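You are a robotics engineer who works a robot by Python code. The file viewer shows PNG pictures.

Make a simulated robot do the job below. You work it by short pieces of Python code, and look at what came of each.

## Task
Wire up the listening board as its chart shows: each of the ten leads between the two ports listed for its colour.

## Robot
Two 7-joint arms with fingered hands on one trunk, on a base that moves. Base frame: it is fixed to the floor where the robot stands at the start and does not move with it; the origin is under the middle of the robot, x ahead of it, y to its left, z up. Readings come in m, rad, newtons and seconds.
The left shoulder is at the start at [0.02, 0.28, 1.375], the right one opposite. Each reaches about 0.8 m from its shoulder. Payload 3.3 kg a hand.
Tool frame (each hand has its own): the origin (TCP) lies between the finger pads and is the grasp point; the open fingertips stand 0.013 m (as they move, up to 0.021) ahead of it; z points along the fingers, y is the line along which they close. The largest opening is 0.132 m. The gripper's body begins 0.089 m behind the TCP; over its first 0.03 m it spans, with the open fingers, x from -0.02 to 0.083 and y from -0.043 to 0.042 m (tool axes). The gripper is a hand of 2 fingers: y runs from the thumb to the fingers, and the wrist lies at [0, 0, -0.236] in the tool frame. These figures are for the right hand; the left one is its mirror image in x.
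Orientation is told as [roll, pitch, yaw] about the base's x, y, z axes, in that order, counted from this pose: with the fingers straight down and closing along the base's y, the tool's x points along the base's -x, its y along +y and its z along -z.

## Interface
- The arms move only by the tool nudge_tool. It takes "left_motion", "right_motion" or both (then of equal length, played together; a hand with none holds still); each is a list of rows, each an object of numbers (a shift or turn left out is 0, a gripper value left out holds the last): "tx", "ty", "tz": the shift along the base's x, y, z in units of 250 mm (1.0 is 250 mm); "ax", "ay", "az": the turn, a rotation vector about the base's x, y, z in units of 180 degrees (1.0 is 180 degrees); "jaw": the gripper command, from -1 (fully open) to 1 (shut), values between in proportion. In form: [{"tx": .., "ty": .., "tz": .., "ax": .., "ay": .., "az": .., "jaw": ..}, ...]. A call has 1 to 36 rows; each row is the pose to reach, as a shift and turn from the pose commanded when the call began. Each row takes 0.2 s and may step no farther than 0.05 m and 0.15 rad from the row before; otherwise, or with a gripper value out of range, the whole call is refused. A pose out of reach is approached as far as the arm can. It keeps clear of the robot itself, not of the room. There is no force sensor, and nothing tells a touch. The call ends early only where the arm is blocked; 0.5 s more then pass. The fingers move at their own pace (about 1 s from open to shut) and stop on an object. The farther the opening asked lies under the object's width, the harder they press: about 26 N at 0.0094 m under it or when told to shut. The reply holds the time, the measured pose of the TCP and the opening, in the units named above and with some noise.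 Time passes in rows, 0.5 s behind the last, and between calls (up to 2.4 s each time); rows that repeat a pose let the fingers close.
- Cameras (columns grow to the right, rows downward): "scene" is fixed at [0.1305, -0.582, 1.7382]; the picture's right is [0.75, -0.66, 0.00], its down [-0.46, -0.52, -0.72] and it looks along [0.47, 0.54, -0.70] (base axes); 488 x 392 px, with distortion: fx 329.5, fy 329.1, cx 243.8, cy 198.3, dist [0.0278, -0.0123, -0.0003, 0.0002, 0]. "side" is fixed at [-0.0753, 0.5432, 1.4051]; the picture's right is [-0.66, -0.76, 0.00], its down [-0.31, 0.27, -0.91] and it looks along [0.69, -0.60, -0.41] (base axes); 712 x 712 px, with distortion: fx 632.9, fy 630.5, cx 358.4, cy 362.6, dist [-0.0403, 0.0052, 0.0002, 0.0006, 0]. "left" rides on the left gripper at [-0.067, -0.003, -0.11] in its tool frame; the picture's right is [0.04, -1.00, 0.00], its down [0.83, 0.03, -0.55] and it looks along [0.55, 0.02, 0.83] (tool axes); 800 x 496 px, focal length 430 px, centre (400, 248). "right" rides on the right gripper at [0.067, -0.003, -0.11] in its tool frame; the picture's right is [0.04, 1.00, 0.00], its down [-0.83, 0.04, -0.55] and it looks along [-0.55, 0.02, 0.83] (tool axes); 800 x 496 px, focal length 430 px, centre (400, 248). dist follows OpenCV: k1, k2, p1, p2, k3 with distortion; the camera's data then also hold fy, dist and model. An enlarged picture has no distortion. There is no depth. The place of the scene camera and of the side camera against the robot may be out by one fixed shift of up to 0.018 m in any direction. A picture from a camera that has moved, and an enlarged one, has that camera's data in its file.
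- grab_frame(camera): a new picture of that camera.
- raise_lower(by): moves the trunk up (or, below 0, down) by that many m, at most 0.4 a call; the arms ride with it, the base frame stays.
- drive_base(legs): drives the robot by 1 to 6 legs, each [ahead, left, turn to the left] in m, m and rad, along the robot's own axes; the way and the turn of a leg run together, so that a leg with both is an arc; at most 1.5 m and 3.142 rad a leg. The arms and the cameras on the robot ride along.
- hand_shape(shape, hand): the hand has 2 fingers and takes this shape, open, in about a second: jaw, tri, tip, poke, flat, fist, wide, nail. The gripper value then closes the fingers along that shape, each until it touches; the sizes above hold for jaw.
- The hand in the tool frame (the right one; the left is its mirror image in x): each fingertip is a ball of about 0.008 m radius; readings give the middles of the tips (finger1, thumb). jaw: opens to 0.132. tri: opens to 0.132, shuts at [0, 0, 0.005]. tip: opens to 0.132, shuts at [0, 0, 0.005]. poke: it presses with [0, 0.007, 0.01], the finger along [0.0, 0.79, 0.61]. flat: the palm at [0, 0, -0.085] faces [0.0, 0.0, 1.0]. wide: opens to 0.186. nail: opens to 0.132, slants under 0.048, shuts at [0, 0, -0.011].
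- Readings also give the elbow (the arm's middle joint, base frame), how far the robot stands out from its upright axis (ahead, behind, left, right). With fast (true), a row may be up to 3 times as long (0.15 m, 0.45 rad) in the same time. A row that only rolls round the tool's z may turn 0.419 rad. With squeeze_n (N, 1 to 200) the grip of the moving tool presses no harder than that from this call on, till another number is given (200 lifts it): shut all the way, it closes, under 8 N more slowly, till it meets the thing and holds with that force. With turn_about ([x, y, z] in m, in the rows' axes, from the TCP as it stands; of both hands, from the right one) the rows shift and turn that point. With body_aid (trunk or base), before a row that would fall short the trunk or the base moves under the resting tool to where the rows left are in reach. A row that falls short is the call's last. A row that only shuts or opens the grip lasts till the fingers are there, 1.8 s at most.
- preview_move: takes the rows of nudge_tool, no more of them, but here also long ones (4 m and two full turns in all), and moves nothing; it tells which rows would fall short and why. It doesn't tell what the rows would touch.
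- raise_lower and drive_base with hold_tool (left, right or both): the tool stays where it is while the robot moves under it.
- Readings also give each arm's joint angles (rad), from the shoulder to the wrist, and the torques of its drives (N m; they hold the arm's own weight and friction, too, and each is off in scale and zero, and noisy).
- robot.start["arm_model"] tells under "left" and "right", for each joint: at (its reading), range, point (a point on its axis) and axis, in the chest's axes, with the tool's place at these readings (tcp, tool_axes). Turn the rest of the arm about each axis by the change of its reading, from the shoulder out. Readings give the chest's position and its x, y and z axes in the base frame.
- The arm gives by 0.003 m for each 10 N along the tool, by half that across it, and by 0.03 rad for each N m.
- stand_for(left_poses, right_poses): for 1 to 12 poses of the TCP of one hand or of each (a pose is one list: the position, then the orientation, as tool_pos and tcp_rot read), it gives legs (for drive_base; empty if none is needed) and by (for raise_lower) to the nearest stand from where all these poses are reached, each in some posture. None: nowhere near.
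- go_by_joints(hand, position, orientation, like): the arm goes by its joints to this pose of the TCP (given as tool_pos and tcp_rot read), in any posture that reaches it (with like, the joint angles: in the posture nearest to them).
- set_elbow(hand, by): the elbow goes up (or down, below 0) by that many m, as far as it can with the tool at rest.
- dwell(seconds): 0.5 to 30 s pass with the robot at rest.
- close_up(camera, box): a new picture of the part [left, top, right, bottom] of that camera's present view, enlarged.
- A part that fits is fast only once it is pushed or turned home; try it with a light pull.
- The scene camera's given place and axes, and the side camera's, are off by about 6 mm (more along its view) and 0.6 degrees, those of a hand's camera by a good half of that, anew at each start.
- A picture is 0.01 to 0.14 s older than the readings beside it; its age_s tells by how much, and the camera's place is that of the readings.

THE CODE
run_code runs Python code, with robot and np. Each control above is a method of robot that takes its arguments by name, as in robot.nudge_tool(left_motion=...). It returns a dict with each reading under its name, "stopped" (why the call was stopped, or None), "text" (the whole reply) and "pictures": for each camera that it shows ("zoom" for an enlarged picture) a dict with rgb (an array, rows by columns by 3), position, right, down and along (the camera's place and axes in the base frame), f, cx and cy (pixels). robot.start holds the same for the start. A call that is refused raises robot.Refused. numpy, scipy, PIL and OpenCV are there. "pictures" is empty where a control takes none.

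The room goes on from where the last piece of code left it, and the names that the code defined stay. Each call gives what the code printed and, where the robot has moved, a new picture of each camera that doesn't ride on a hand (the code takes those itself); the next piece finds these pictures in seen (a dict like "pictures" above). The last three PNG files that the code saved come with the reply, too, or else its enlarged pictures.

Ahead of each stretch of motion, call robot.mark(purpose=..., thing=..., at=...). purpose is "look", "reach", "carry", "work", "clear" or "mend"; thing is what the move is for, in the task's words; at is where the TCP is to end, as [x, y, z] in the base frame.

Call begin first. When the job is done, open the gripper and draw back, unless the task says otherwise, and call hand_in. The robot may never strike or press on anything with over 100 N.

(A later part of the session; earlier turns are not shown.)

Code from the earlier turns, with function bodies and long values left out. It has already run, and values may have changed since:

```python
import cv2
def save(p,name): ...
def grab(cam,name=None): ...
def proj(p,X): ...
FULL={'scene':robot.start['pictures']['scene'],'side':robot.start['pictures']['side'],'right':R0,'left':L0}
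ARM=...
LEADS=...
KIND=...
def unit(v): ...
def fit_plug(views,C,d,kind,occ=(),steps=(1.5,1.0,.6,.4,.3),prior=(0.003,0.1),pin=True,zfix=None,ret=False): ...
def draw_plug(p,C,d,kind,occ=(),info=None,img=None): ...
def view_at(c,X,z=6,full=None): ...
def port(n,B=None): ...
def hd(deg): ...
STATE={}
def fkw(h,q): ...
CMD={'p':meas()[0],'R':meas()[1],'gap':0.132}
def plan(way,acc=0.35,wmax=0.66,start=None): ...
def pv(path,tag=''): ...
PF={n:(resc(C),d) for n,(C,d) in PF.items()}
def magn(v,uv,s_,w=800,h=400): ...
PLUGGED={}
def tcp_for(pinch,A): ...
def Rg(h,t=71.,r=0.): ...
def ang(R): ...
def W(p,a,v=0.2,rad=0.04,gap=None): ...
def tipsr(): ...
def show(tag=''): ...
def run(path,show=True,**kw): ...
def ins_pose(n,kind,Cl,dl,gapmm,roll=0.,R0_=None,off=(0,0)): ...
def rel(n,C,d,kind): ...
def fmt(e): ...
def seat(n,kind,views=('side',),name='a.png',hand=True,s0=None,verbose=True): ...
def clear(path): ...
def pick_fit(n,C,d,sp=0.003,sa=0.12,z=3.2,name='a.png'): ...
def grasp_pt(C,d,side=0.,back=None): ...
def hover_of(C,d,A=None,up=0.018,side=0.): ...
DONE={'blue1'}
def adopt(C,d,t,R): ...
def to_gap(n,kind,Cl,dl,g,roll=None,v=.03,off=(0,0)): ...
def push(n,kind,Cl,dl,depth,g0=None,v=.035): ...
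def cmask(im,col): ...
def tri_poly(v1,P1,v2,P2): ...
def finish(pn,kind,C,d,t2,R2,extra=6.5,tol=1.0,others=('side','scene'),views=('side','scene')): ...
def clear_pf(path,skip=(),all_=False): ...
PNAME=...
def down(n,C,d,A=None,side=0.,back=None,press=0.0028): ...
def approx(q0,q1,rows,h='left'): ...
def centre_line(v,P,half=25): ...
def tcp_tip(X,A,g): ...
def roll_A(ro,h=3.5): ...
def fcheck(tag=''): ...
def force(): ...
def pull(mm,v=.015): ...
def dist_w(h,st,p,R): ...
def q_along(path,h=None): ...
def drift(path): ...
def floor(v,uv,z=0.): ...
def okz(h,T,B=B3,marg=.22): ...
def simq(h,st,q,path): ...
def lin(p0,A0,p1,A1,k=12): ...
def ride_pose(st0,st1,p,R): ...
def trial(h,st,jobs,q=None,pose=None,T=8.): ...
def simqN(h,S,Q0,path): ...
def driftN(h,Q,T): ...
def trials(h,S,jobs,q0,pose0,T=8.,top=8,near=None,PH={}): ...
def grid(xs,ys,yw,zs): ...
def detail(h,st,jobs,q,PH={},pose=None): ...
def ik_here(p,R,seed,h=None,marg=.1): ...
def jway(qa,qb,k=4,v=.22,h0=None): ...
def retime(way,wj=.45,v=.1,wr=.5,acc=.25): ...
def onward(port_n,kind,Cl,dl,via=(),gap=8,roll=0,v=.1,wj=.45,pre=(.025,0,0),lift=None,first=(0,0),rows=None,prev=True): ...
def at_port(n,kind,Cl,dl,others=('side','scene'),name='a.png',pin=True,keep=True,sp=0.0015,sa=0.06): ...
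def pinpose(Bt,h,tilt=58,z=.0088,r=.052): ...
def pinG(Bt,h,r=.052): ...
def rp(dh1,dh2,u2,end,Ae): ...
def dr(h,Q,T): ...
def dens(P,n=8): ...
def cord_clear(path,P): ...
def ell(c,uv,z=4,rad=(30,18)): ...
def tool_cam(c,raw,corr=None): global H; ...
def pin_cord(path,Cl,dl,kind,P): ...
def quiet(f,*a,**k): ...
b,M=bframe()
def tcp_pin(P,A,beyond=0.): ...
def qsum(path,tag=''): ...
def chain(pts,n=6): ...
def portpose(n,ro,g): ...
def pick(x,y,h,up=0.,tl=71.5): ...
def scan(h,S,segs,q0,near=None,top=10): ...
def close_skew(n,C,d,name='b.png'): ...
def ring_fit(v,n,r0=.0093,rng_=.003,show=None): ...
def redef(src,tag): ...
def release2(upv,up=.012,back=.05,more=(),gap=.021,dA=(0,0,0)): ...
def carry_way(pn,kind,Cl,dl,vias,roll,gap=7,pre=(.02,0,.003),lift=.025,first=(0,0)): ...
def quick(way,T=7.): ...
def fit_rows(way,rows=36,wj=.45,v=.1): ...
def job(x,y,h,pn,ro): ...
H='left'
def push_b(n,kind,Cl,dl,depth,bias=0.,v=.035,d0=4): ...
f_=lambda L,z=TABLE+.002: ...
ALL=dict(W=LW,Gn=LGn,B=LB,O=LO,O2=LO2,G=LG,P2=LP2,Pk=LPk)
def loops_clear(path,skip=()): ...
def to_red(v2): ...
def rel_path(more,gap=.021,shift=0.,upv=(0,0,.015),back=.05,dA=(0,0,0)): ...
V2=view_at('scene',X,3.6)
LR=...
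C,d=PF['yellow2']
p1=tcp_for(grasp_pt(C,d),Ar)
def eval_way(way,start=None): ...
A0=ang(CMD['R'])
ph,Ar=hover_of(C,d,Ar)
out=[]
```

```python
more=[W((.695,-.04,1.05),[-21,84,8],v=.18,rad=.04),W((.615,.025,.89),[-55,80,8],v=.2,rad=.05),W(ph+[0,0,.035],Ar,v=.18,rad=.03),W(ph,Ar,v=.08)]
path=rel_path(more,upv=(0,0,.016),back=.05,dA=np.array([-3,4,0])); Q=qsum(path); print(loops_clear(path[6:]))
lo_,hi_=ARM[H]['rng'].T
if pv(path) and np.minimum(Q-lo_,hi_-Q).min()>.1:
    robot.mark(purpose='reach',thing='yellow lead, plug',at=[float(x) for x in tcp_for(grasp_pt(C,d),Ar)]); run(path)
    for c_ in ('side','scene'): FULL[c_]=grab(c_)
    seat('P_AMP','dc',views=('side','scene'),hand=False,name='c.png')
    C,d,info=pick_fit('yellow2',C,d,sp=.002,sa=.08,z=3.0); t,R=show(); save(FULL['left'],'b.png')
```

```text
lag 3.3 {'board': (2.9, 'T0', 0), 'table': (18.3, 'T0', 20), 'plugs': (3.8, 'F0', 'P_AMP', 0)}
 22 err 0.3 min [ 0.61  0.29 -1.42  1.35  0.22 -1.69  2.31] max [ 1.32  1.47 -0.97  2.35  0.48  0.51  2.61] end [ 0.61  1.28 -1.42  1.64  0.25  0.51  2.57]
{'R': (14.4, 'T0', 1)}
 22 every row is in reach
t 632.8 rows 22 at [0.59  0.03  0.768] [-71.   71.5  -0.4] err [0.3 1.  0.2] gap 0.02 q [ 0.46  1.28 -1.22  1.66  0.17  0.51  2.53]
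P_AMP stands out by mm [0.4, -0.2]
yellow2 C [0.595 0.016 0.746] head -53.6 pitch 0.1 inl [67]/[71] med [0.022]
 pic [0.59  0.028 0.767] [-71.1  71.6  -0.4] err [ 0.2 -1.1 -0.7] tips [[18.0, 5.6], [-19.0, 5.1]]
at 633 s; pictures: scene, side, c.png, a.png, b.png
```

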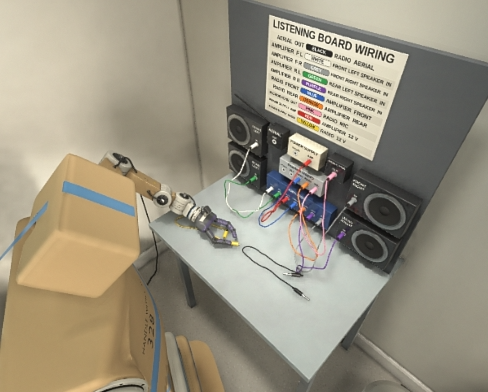

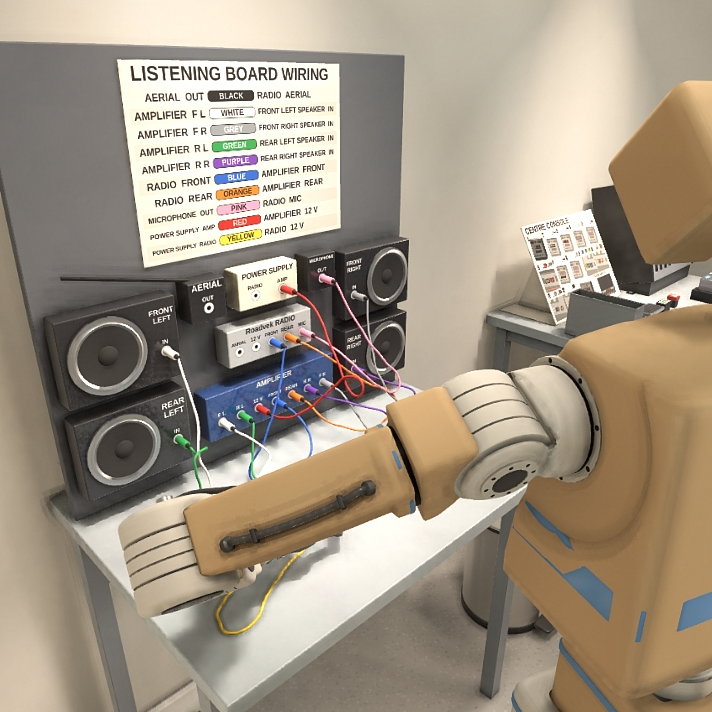

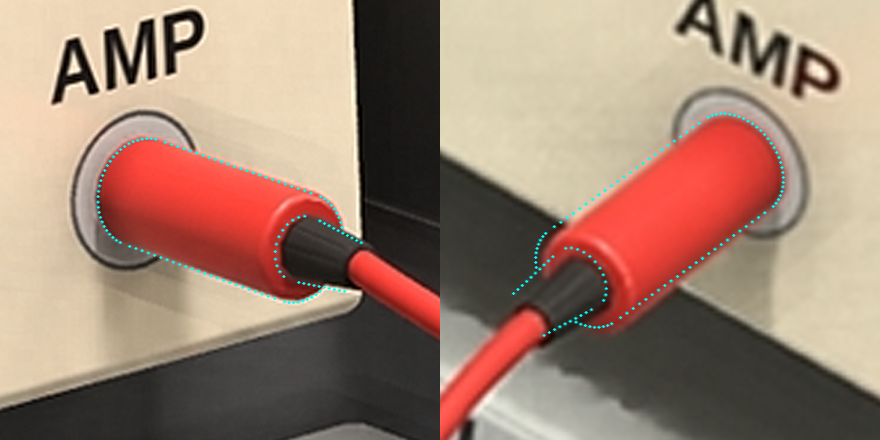

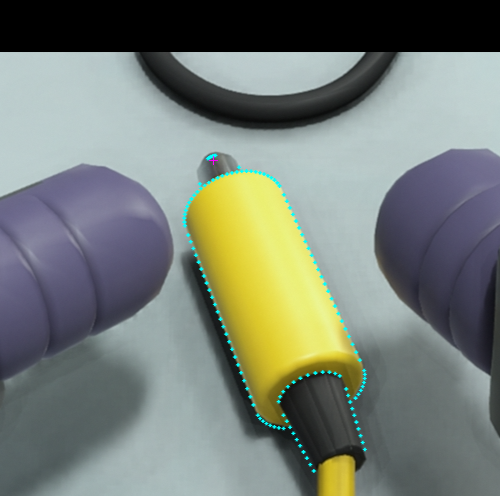

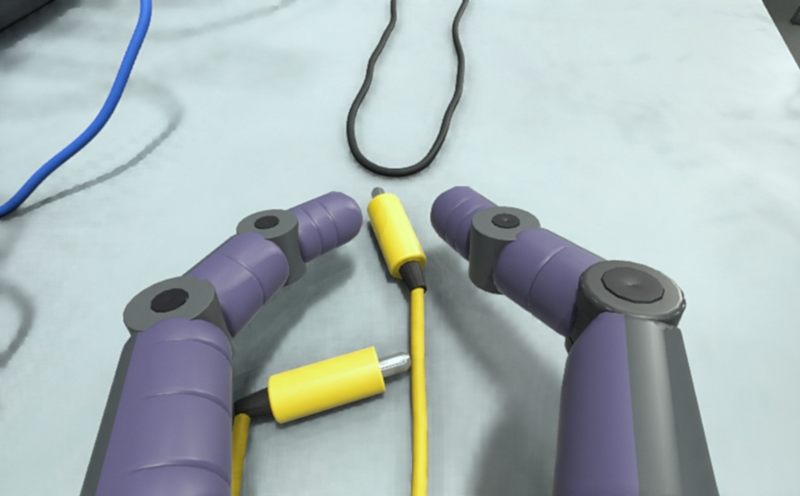

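```python
def seat_fit(n,kind,cams=('side','scene')):
    C0=port(n)-.015*M[0]; vw=[]
    for c_ in cams:
        w=view_at(c_,C0,6); vw.append(w)
    C,d,info=fit_plug(vw,C0+.0003*M[0],M[0].copy(),kind,(),steps=(1.2,.8,.5,.4,.3,.3),prior=(0.003,0.1))
    F=(C+.015*d-port(n)); return np.round([-F@M[0]*1000,F@M[1]*1000,F@M[2]*1000,np.degrees(d@M[1]),np.degrees(d@M[2])],2),info['inl'],info['n'],C,d,vw
for n in ('P_AMP','A_12','MIC','R_MIC','R_FRONT','R_REAR','S_FL','S_FR'):
    k=[KIND[c] for c,v in LEADS.items() if n in v][0]; o=seat_fit(n,k); print(n,'out,left,up,yaw,pitch',o[0],o[1],o[2])
o=seat_fit('P_AMP','dc'); save(np.hstack([draw_plug(magn(w,proj(w,o[3]),12/(w['f']/np.linalg.norm(o[3]-w['position'])/1000),600,500),o[3],o[4],'dc',()) for w in o[5]]),'a.png')
```

```text
P_AMP out,left,up,yaw,pitch [-0.19 -0.04  0.02  1.86  0.49] [87, 54] [119, 92]
A_12 out,left,up,yaw,pitch [-0.32  0.01  0.07 -0.06 -0.17] [95, 51] [118, 94]
MIC out,left,up,yaw,pitch [-0.26  0.27  0.19 -0.42  0.02] [87, 105] [124, 124]
R_MIC out,left,up,yaw,pitch [-0.32  0.15  0.03  0.2   0.44] [92, 88] [118, 118]
R_FRONT out,left,up,yaw,pitch [-0.27  0.11  0.07 -0.43  0.11] [95, 61] [108, 93]
R_REAR out,left,up,yaw,pitch [-0.2   0.08 -0.    0.06  0.18] [93, 60] [120, 107]
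S_FL out,left,up,yaw,pitch [-0.42  0.01 -0.08 -0.01  0.28] [69, 57] [98, 103]
S_FR out,left,up,yaw,pitch [-0.37  0.19  0.02  0.26  0.36] [64, 68] [105, 99]
at 633 s; pictures: a.png
```

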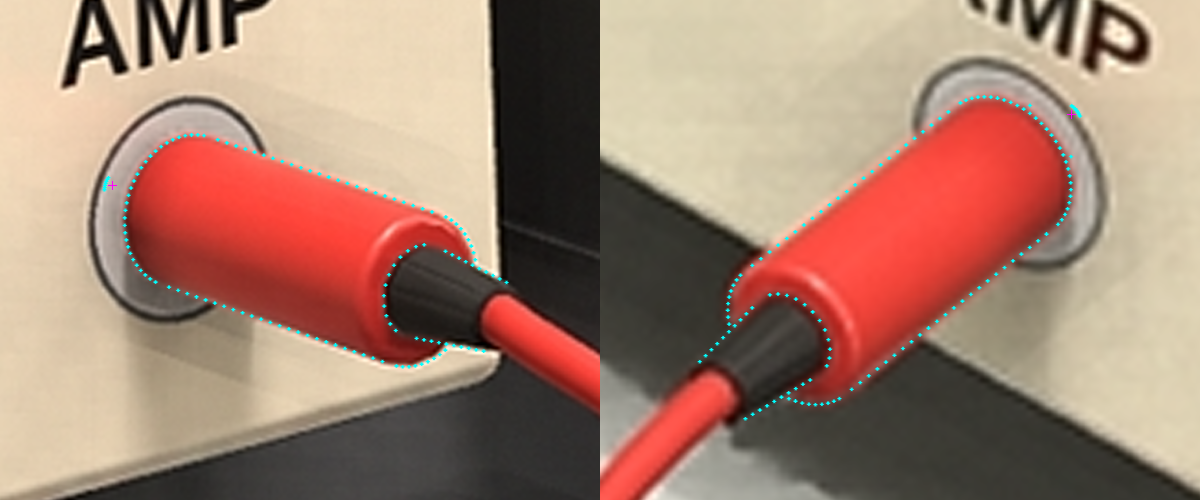

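```python
P_AMP0=o[0]
C,d=PF['yellow2']; C1,d1,up=down('yellow2',C,d,A=[-70,72,0],back=.0055,press=.0033)
if up<2.3: Cl,dl=close_skew('yellow2',C1,d1,name='a.png'); print(Cl*1000,dl,STATE['left_finger_gap'])
```

```text
t 633.8 rows 4 at [0.59  0.024 0.75 ] [-70.3  72.3  -0.2] err [-0.4 -0.9  3.5] gap 0.02 q [ 0.43  1.22 -1.23  1.59  0.2   0.52  2.51]
down C [0.595 0.015 0.747] head -53.8 pitch -1.4 inl [95]/[97] med [0.015]
tip along 1.1 radial 16.6 up 0.5; tip along -9.9 radial 18.8 up 0.1; 
pad above axis 0.4 pad above table by pose 8.2 8.8
t 634.7 rows 2 at [0.59  0.024 0.75 ] [-70.1  72.2  -0.3] err [-0.5 -1.3  3.5] gap 0.0075 q [ 0.43  1.22 -1.23  1.59  0.2   0.52  2.51]
held C [0.594 0.013 0.746] head -64.4 pitch 1.3 inl [73]/[76] med [0.022]
tip along -4.8 radial 11.9 up 1.4; tip along -7.4 radial 12.1 up 1.7; 
[ 0.21   0.392 10.912] [-0.326  0.102  0.94 ] 0.0075
at 635 s; pictures: scene, side, b.png, a.png
```

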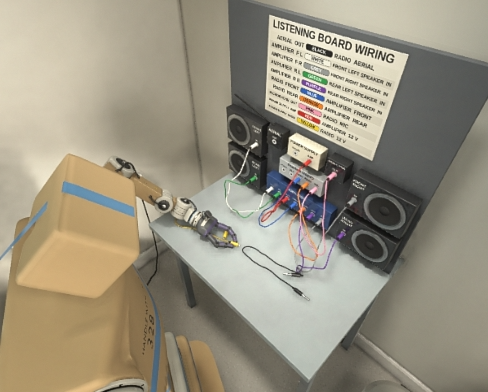

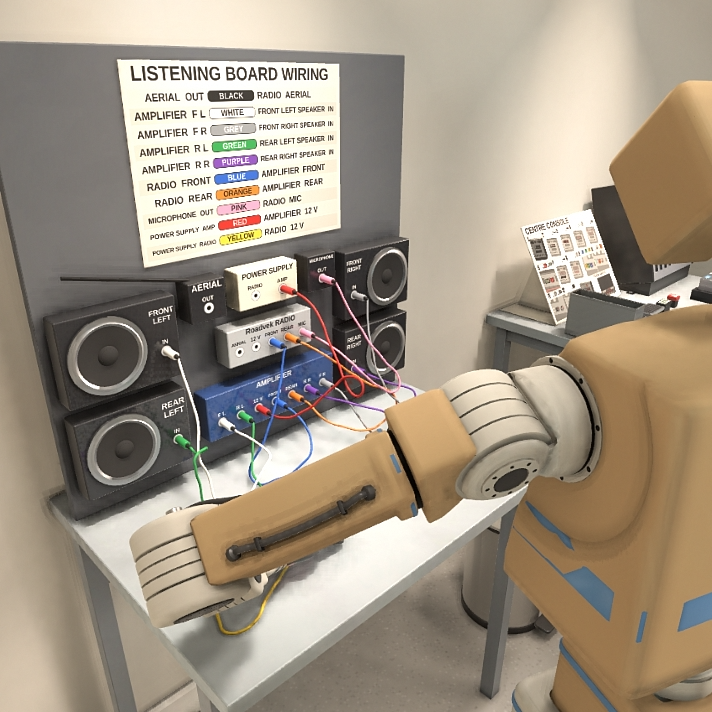

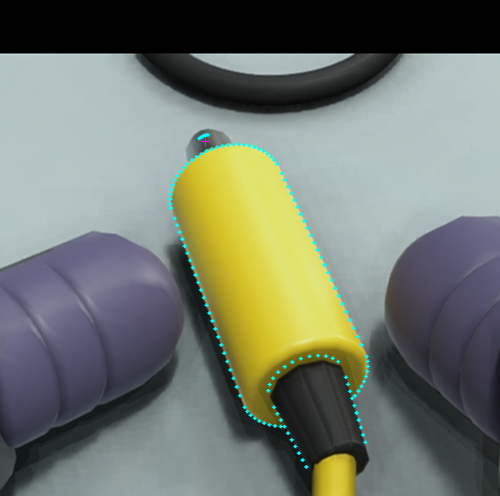

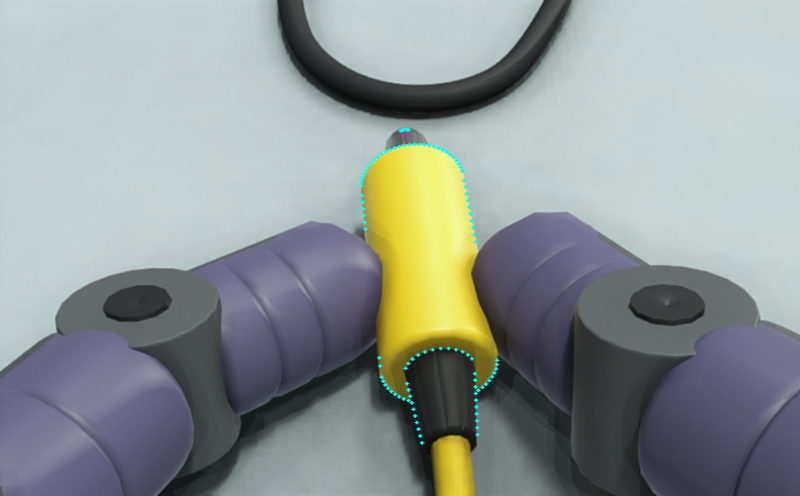

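```python
for c_ in ('side','scene'): FULL[c_]=grab(c_)
X=np.array([.75,-.06,.94]); V1=view_at('side',X,4.2); V2=view_at('scene',X,4.5); save(V1,'a.png'); save(cv2.resize(np.ascontiguousarray(V2['rgb']),None,fx=2,fy=2,interpolation=cv2.INTER_CUBIC),'b.png')
```

```text
at 635 s; pictures: a.png, b.png
```

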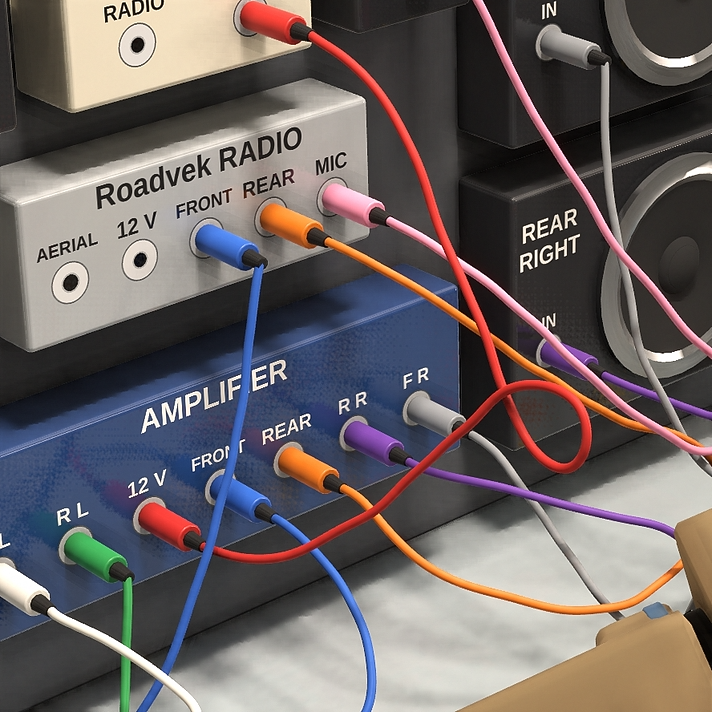

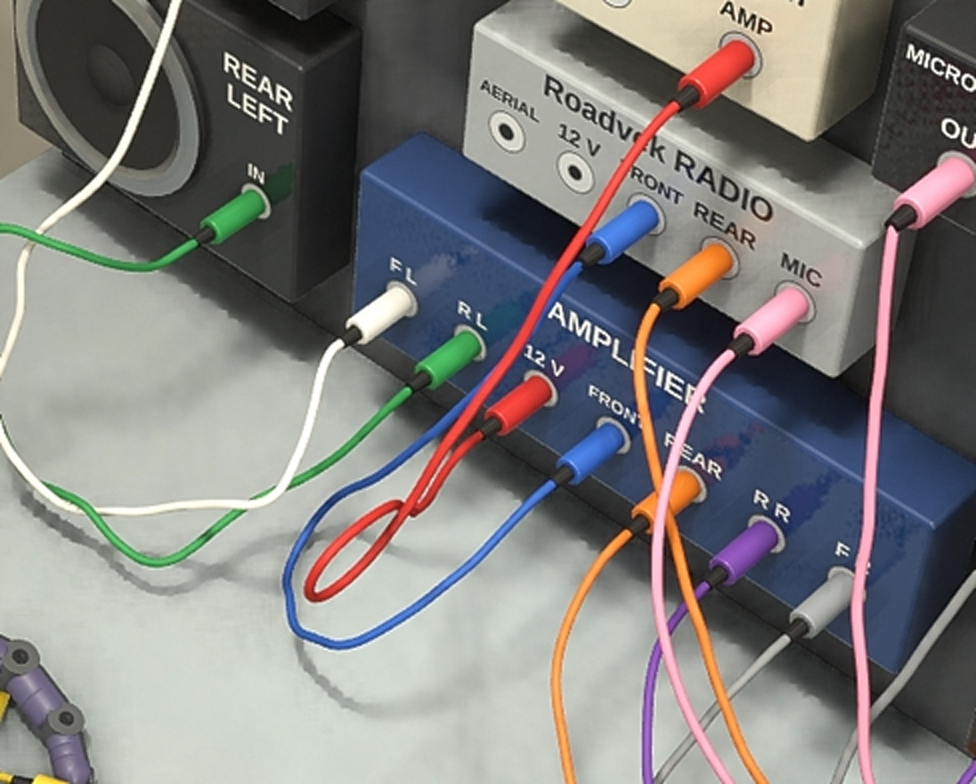

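```python
ra=tri_poly(V1,[(310,36),(360,75),(400,125),(425,195),(450,260),(485,335),(510,410),(535,452),(565,468)],V2,np.array([(678,106),(640,150),(600,215),(555,280),(520,345),(470,410),(425,480),(385,540),(340,585),(315,597)])/2)
rb=tri_poly(V1,[(203,547),(260,560),(320,542),(385,503),(445,445),(490,405),(520,386),(560,392),(585,430),(565,468)],V2,np.array([(480,432),(450,460),(432,492),(415,512),(398,506),(360,525),(325,560),(312,590)])/2)
print(ra.round(3)); print(rb.round(3))
LR=np.r_[ra[:,:3],np.array([(.645,-.075,.915),(.665,-.065,.93),(.70,-.05,.89),(.74,-.032,.85),(.77,-.02,.84),(.803,-.012,.843)])]; ALL['R']=LR; print(proj(V1,LR[-6:]).round(0))
dl0=unit(np.array([-.33,.06,.94])); Cl0=np.array([Cl[0],0,Cl[2]]); res=[]
for roll in (-18,-25):
  for v1 in [((.61,.03,.85),[-55,72,0]),((.61,.03,.85),[-55,62,-8]),((.615,.03,.86),[-42,72,-8]),((.61,.03,.85),[-60,80,-10])]:
    for v2 in [((.71,.01,.975),[-12,72,roll*.8]),((.71,.01,.975),[-22,78,roll*.8]),((.71,.01,.975),[-5,80,roll*.8]),((.71,.01,.975),[-20,66,roll*.5])]:
        way=carry_way('R_12','dc',Cl0,dl0,[v1,v2],roll,gap=8,pre=(.02,0,.002),lift=.03)
        D,mg,e,T,path=quick(way); res.append((roll,v1,v2,D,mg,e,T))
        if mg>.05: print(roll,v1[1],v2[1],np.round(D,3),round(mg,2),round(e*1000,1),round(T,1),cord_clear(path[::2],LR)[0])
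```

```text
[[ 0.81  -0.084  1.062  0.   ]
 [ 0.788 -0.086  1.055  0.   ]
 [ 0.765 -0.09   1.04   0.   ]
 [ 0.745 -0.089  1.02   0.   ]
 [ 0.73  -0.089  0.997  0.   ]
 [ 0.709 -0.086  0.976  0.   ]
 [ 0.689 -0.085  0.952  0.   ]
 [ 0.672 -0.084  0.93   0.   ]
 [ 0.65  -0.083  0.922  0.   ]
 [ 0.639 -0.082  0.922  0.002]]
[[ 0.805 -0.012  0.843  0.001]
 [ 0.781 -0.017  0.846  0.   ]
 [ 0.756 -0.031  0.856  0.   ]
 [ 0.712 -0.062  0.9    0.   ]
 [ 0.691 -0.071  0.926  0.   ]
 [ 0.657 -0.085  0.951  0.   ]
 [ 0.639 -0.086  0.946  0.   ]
 [ 0.638 -0.08   0.926  0.   ]]
[[545. 487.]
 [494. 443.]
 [413. 511.]
 [324. 573.]
 [262. 576.]
 [204. 547.]]
-18 [-55, 72, 0] [-5, 80, -14.4] [-0.121  0.168] 0.23 0.3 6.9 27.1
-18 [-42, 72, -8] [-5, 80, -14.4] [-0.114  0.167] 0.21 0.3 6.9 27.1
-18 [-60, 80, -10] [-5, 80, -14.4] [-0.103  0.165] 0.15 0.3 6.8 27.4
-25 [-55, 72, 0] [-5, 80, -20.0] [-0.099  0.155] 0.19 0.3 6.7 31.2
-25 [-42, 72, -8] [-5, 80, -20.0] [-0.093  0.155] 0.19 0.3 6.6 31.2
-25 [-60, 80, -10] [-5, 80, -20.0] [-0.084  0.154] 0.13 0.3 6.6 28.2
at 635 s; pictures: none, as the robot has not moved
```

```python
LR=np.r_[ra[:,:3],rb[::-1,:3]]; ALL['R']=LR; best=None
for A2 in ([-5,80,-18],[-6,78,-18],[-7,77,-18]):
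    way=carry_way('R_12','dc',Cl0,dl0,[((.61,.03,.85),[-52,72,-4]),((.71,.01,.975),A2)],-22,gap=8,pre=(.02,0,.002),lift=.03)
    path=fit_rows(way); pe,Re=ins_pose('R_12','dc',Cl0,dl0,-9,R0_=path[-1][1]); full=path+[(pe,Re,.013),(pe,Re,.021)]
    Q=q_along(path); mg=np.minimum(Q-lo_,hi_-Q).min(); print(len(path),drift(path),round(mg,2),'maxdq',np.abs(np.diff(Q,axis=0)).max(0).round(2),clear(full[2:]),loops_clear(full))
    if mg>.12: best=path
path=best; pe,Re=ins_pose('R_12','dc',Cl0,dl0,-16,R0_=path[-1][1]); ok=pv(path[1::2]+[path[-1],(pe,Re,0.0)])
if ok:
    robot.mark(purpose='carry',thing='yellow lead to port '+PNAME['R_12'],at=[float(x) for x in ins_pose('R_12','dc',Cl0,dl0,-9,R0_=path[-1][1])[0]]); run(path)
    for c_ in ('side','scene'): FULL[c_]=grab(c_)
    tt=np.array(tipsr()); print(tt*1000); Cl0[1]=tt[:,1].mean()
    C,d,t2,R2,e1=at_port('R_12','dc',Cl0,dl0,sa=.1,sp=.002); save(FULL['left'],'b.png')
```

```text
36 (-0.108, 0.163, array([ 0.66,  0.51, -0.53,  1.82,  0.34, -1.12,  2.45])) 0.18 maxdq [0.04 0.06 0.05 0.06 0.1  0.1  0.09] {'board': (11.4, 'F0', 35), 'table': (32.8, 'F0', 0), 'plugs': (6.4, 'T0', 'R_FRONT', 35)} {'B': (13.1, 'T0', 37), 'R': (27.0, 'T1', 32)}
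34 (-0.085, 0.154, array([ 0.69,  0.56, -0.6 ,  1.82,  0.29, -1.13,  2.57])) 0.15 maxdq [0.04 0.06 0.06 0.06 0.09 0.1  0.08] {'board': (11.4, 'F0', 33), 'table': (32.9, 'F0', 0), 'plugs': (6.4, 'T0', 'R_FRONT', 33)} {'B': (13.1, 'T0', 35), 'R': (27.0, 'T1', 31)}
33 (-0.057, 0.143, array([ 0.73,  0.63, -0.67,  1.82,  0.23, -1.14,  2.71])) 0.12 maxdq [0.03 0.05 0.05 0.06 0.07 0.1  0.06] {'board': (11.4, 'F0', 32), 'table': (31.9, 'F0', 0), 'plugs': (6.4, 'T0', 'R_FRONT', 32)} {'B': (13.1, 'T0', 34), 'R': (27.1, 'T1', 30)}
 18 every row is in reach
t 641.8 rows 33 at [ 0.803 -0.015  0.972] [ -0.6  72.1 -21.9] err [ 1.3 -0.1  2.4] gap 0.0078 q [ 0.68  0.57 -0.58  1.85  0.28 -1.15  2.57]
[[  0.1  11.1   5. ]
 [  0.7 -12.3   4.6]]
ports ['R_AER', 'R_12'] cam shift [ 0.7 -0.  -0.6 -0.6 -0.   0.5] rms 0.4
hand only: gap 6.7 left -2.23 up 1.37 yaw 0.1 pitch 4.6 [64] [64]
joint:     gap 8.2 left -1.81 up 2.22 yaw -0.4 pitch 3.2 [56, 27, 19] [61, 42, 38] [0.022, 0.068, 0.132] | others [(99, [8.2, 2.2, 3.2]), (97, [8.2, 2.2, 3.2])]
tip along -3.8 radial 11.9 up -2.3; tip along -5.3 radial 11.8 up 6.0;
at 642 s; pictures: scene, side, a.png, b.png
```

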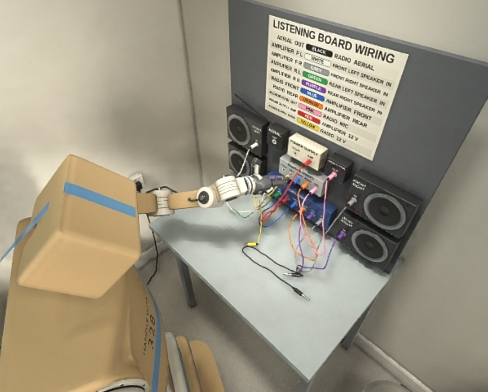

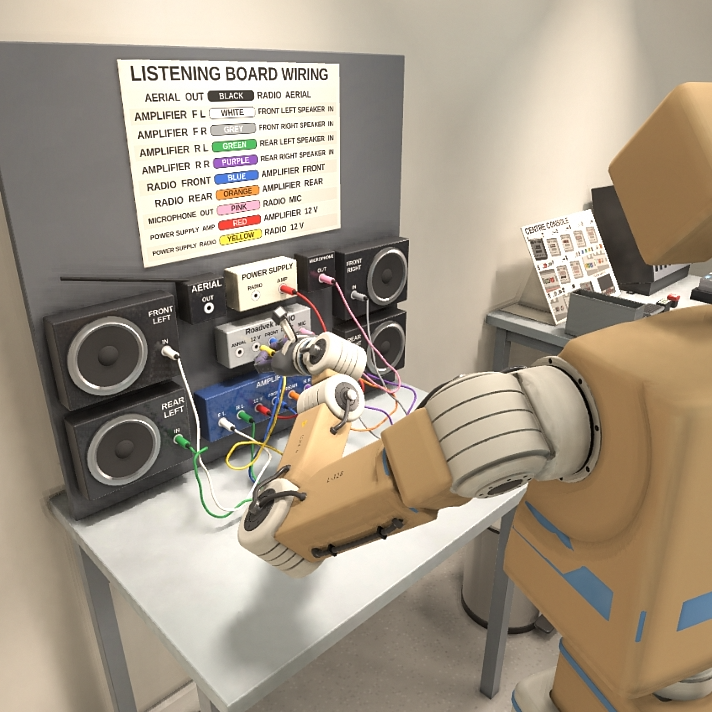

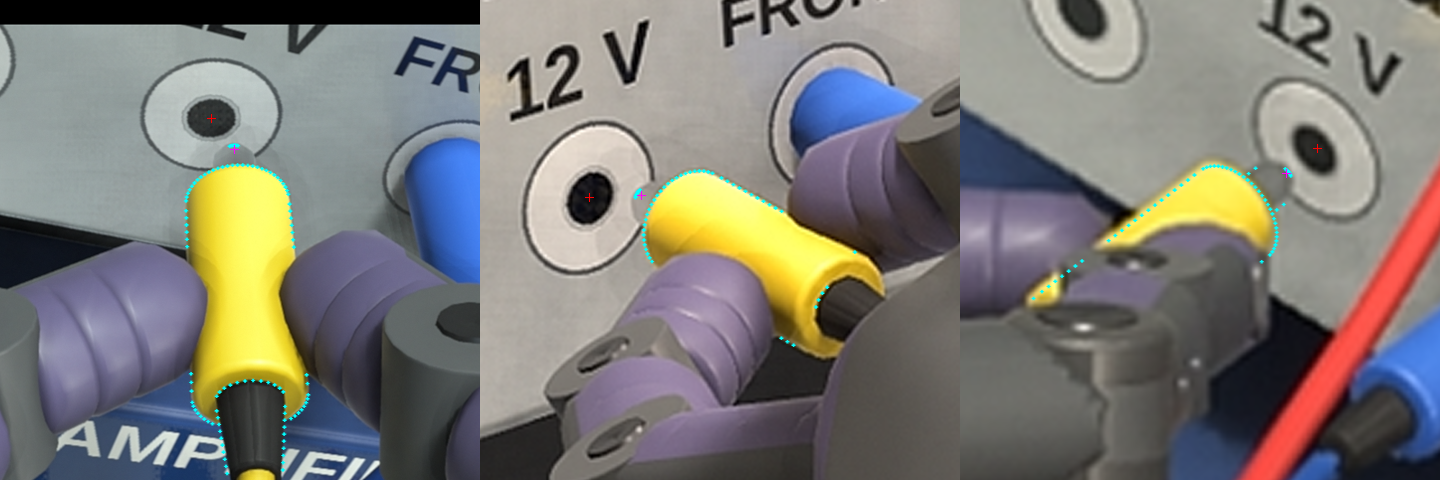

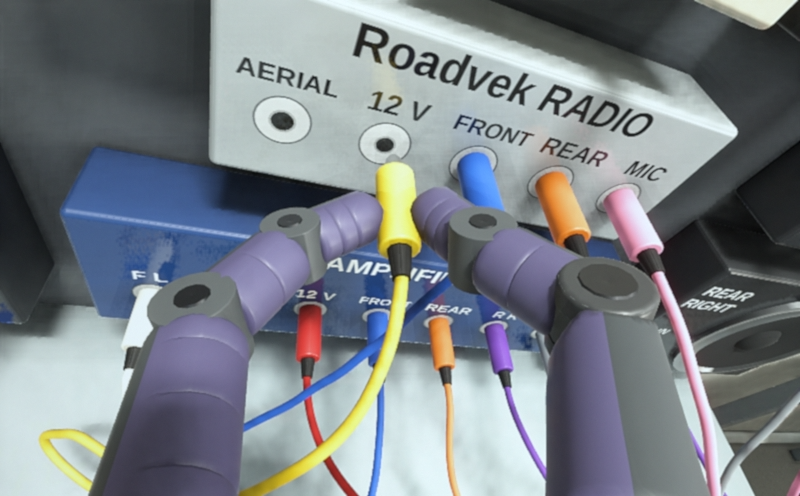

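```python
Cl,dl,ok=finish('R_12','dc',C,d,t2,R2,extra=6.5); print(ok)
```

```text
{'board': (22.2, 'F0', 3), 'table': (212.2, 'F0', 0), 'plugs': (9.9, 'T0', 'R_FRONT', 1)}
t 643.2 rows 4 at [ 0.807 -0.012  0.971] [  1.7  68.6 -22. ] err [-1.2  2.1  0.4] gap 0.0078 q [ 0.69  0.51 -0.48  1.82  0.17 -1.2   2.57]
ring [-0.15 -0.27  8.89] 7.8
ports ['R_AER', 'R_12'] cam shift [-0.1  0.2  0.4  0.4 -0.  -0.3] rms 0.2
hand only: gap 1.4 left 0.97 up -0.87 yaw 1.1 pitch 1.3 [60] [64]
joint:     gap 3.1 left 1.53 up 0.20 yaw 0.8 pitch -0.3 [48, 31, 25] [50, 32, 44] [0.022, 0.026, 0.115] | others [(102, [3.0, 0.2, -0.3]), (76, [2.6, 0.4, 0.9])]
tip along -3.5 radial 11.9 up -2.6; tip along -5.2 radial 11.7 up 5.7; 
tip changed in hand by 0.27
NOT PUSHED
False
at 643 s; pictures: scene, side, b.png
```

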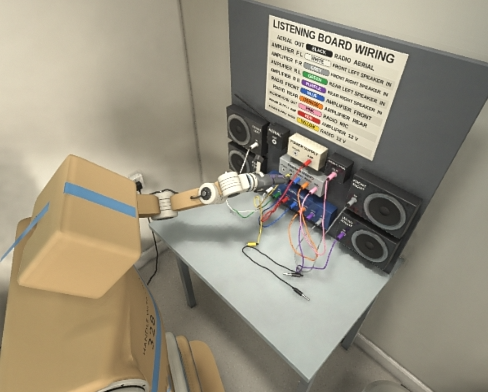

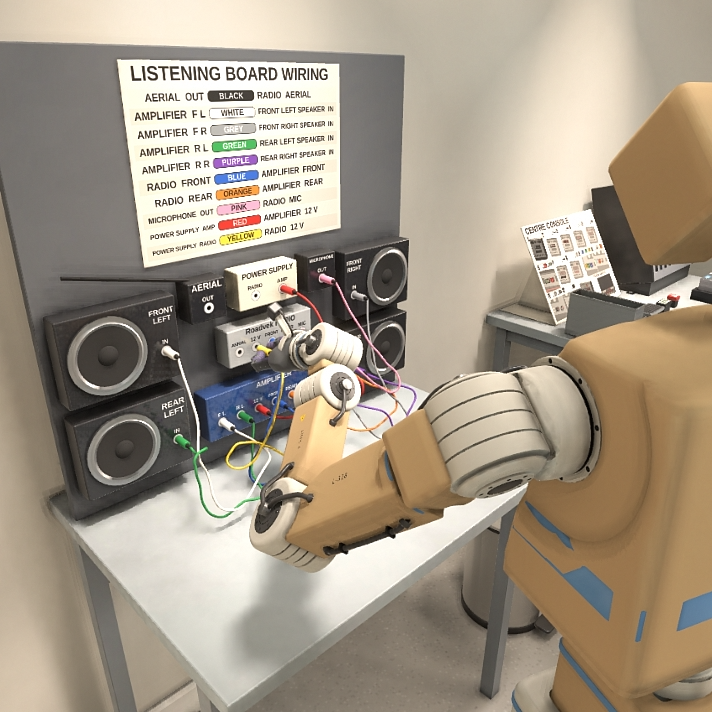

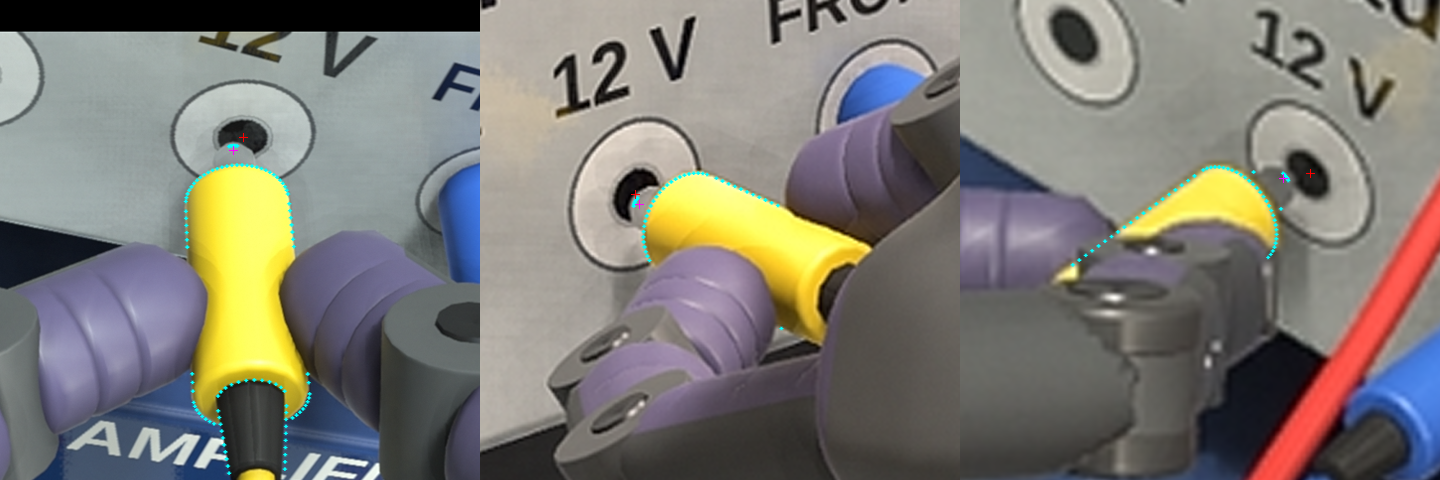

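```python
to_gap('R_12','dc',Cl,dl,1.5,off=(.2,0))
for c_ in ('side','scene'): FULL[c_]=grab(c_)
C,d,t2,R2,e1=at_port('R_12','dc',Cl,dl,name='b.png',sp=0.001,sa=0.04); e=rel('R_12',C,d,'dc')
if np.hypot(e[1],e[2])<1.0:
    Cl,dl=adopt(C,d,t2,R2)
    robot.mark(purpose='work',thing='push yellow plug into its port',at=[float(x) for x in ins_pose('R_12','dc',Cl,dl,-9,R0_=R2)[0]])
    push('R_12','dc',Cl,dl,9+6.5,v=.03); seat('R_12','dc',views=('side','scene')); show()
```

```text
{'board': (20.9, 'F0', 0), 'table': (211.9, 'F0', 0), 'plugs': (9.8, 'T0', 'R_FRONT', 0)}
t 643.6 rows 1 at [ 0.809 -0.015  0.971] [  0.7  68.6 -22. ] err [-0.3 -1.   0.7] gap 0.0078 q [ 0.67  0.48 -0.43  1.82  0.12 -1.18  2.57]
ports ['R_AER', 'R_12'] cam shift [-0.3 -0.4 -0.7  0.1  0.1 -0.1] rms 0.1
hand only: gap 0.5 left -1.80 up -0.83 yaw 0.2 pitch 1.3 [62] [63]
joint:     gap 1.5 left -1.39 up -0.06 yaw -0.1 pitch 0.6 [49, 31, 29] [50, 36, 43] [0.032, 0.031, 0.09] | others [(105, [1.4, -0.1, 0.5]), (104, [1.4, -0.1, 0.6])]
tip along -4.1 radial 11.9 up -1.9; tip along -5.8 radial 11.9 up 6.5;
at 644 s; pictures: scene, side, b.png
```

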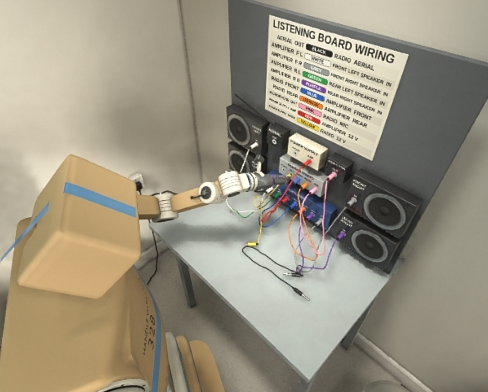

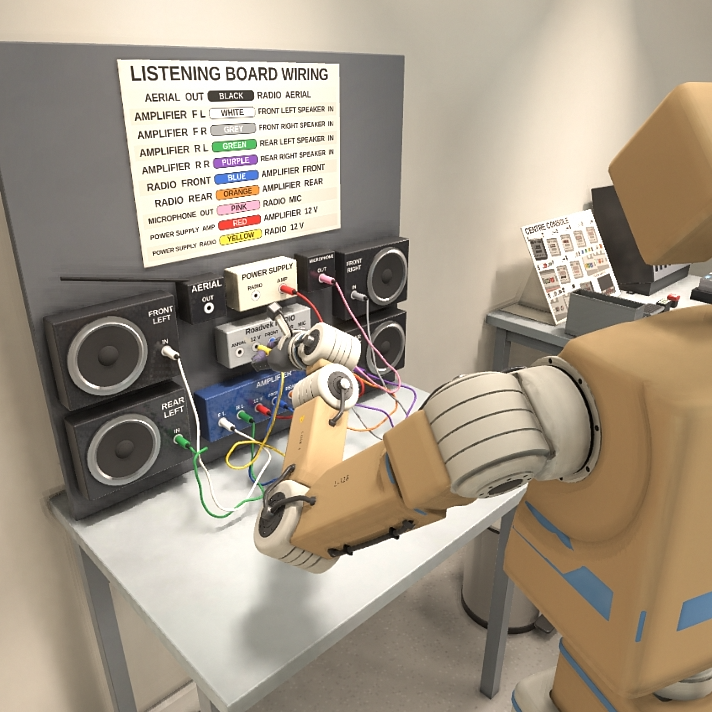

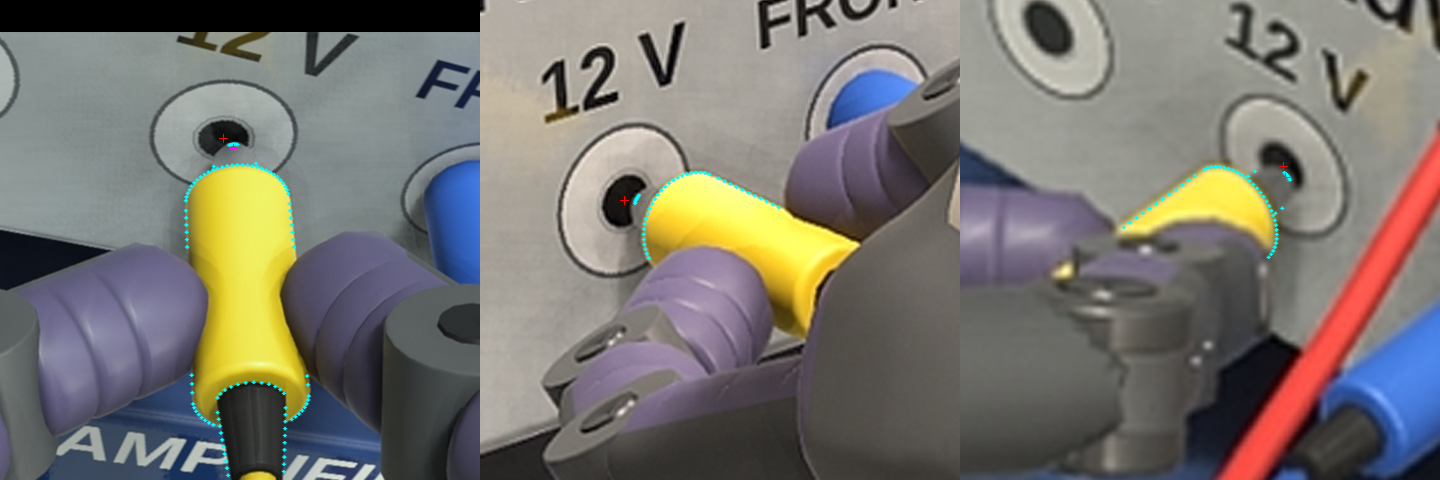

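```python
for c_ in ('side','scene'): FULL[c_]=grab(c_)
C,d,t2,R2,e1=at_port('R_12','dc',Cl,dl,name='b.png',sp=0.001,sa=0.04); print((t2-CMD['p'])*1000)
```

```text
ports ['R_AER', 'R_12'] cam shift [-0.3 -0.4 -0.7  0.1  0.1 -0.1] rms 0.1
hand only: gap 0.5 left -1.87 up -0.83 yaw 0.1 pitch 1.2 [54] [55]
joint:     gap 1.4 left -1.32 up -0.15 yaw 0.3 pitch 0.5 [48, 35, 18] [52, 41, 32] [0.045, 0.036, 0.113] | others [(100, [1.5, -0.1, 0.6]), (99, [1.4, -0.2, 0.5])]
tip along -4.1 radial 12.0 up -1.9; tip along -5.9 radial 11.8 up 6.5; 
[-0.442 -1.421  0.355]
at 644 s; pictures: b.png
```

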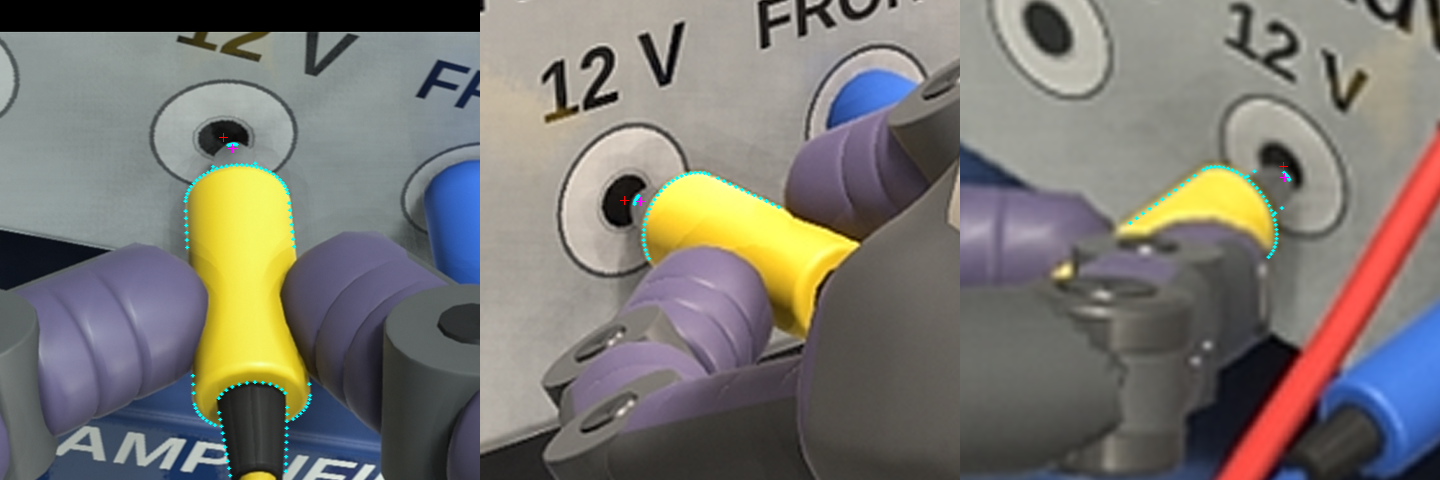

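```python
Cl,dl=adopt(C,d,t2,R2); Cl=Cl+(.0005*M[1])@R2
print(fmt(rel('R_12',CMD['p']+CMD['R']@Cl,CMD['R']@dl,'dc')))
robot.mark(purpose='work',thing='push yellow plug into its port',at=[float(x) for x in ins_pose('R_12','dc',Cl,dl,-9,R0_=R2)[0]])
push('R_12','dc',Cl,dl,9+6.5,v=.03); seat('R_12','dc',views=('side','scene')); show()
```

```text
gap 1.4 left -0.82 up -0.15 yaw 0.3 pitch 0.5
{'board': (4.5, 'F0', 4), 'table': (212.7, 'F0', 0), 'plugs': (8.8, 'T0', 'R_FRONT', 3)}
t 645.0 rows 5 at [ 0.823 -0.012  0.972] [  0.4  68.3 -22. ] err [-3.3  1.   0.8] gap 0.0094 q [ 0.69  0.44 -0.35  1.75  0.04 -1.15  2.56]
R_12 stands out by mm [-0.5, -0.4, -0.9]
 pic [ 0.822 -0.013  0.972] [  0.3  68.3 -22. ] err [-4.1  0.3  1. ] tips [[10.4, 4.0], [-12.1, 4.3]]
at 645 s; pictures: scene, side, a.png
```

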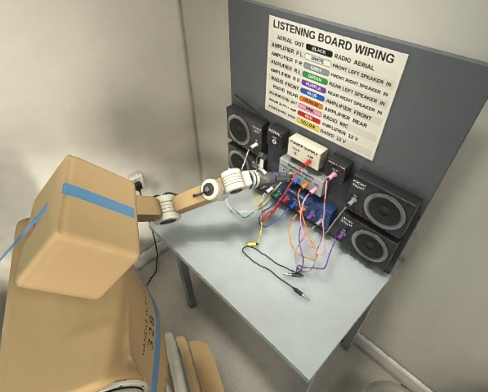

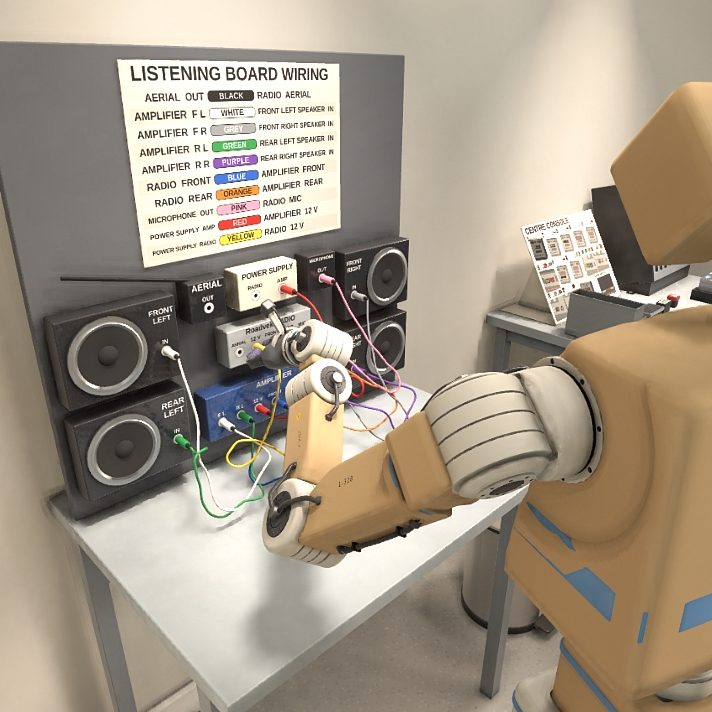

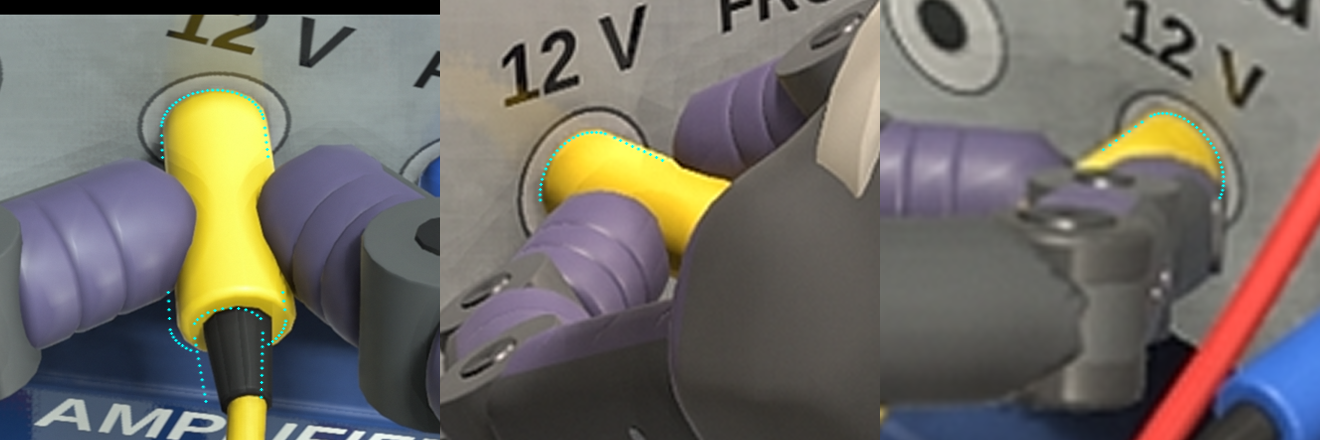

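```python
PLUGGED['R_12']='yellow'; DONE.add('yellow2')
for c_ in ('side','scene'): FULL[c_]=grab(c_)
X=np.array([.68,.0,.80]); V2=view_at('scene',X,4.5); save(cv2.resize(np.ascontiguousarray(V2['rgb']),None,fx=2,fy=2,interpolation=cv2.INTER_CUBIC),'b.png')
V1=view_at('side',np.array([.72,.06,.85]),4.5); save(V1,'a.png'); print(seat_fit('P_AMP','dc')[0],P_AMP0)
```

```text
[-0.19 -0.02  0.03  1.91  0.49] [-0.18 -0.03  0.03  1.94  0.53]
at 645 s; pictures: b.png, a.png
```

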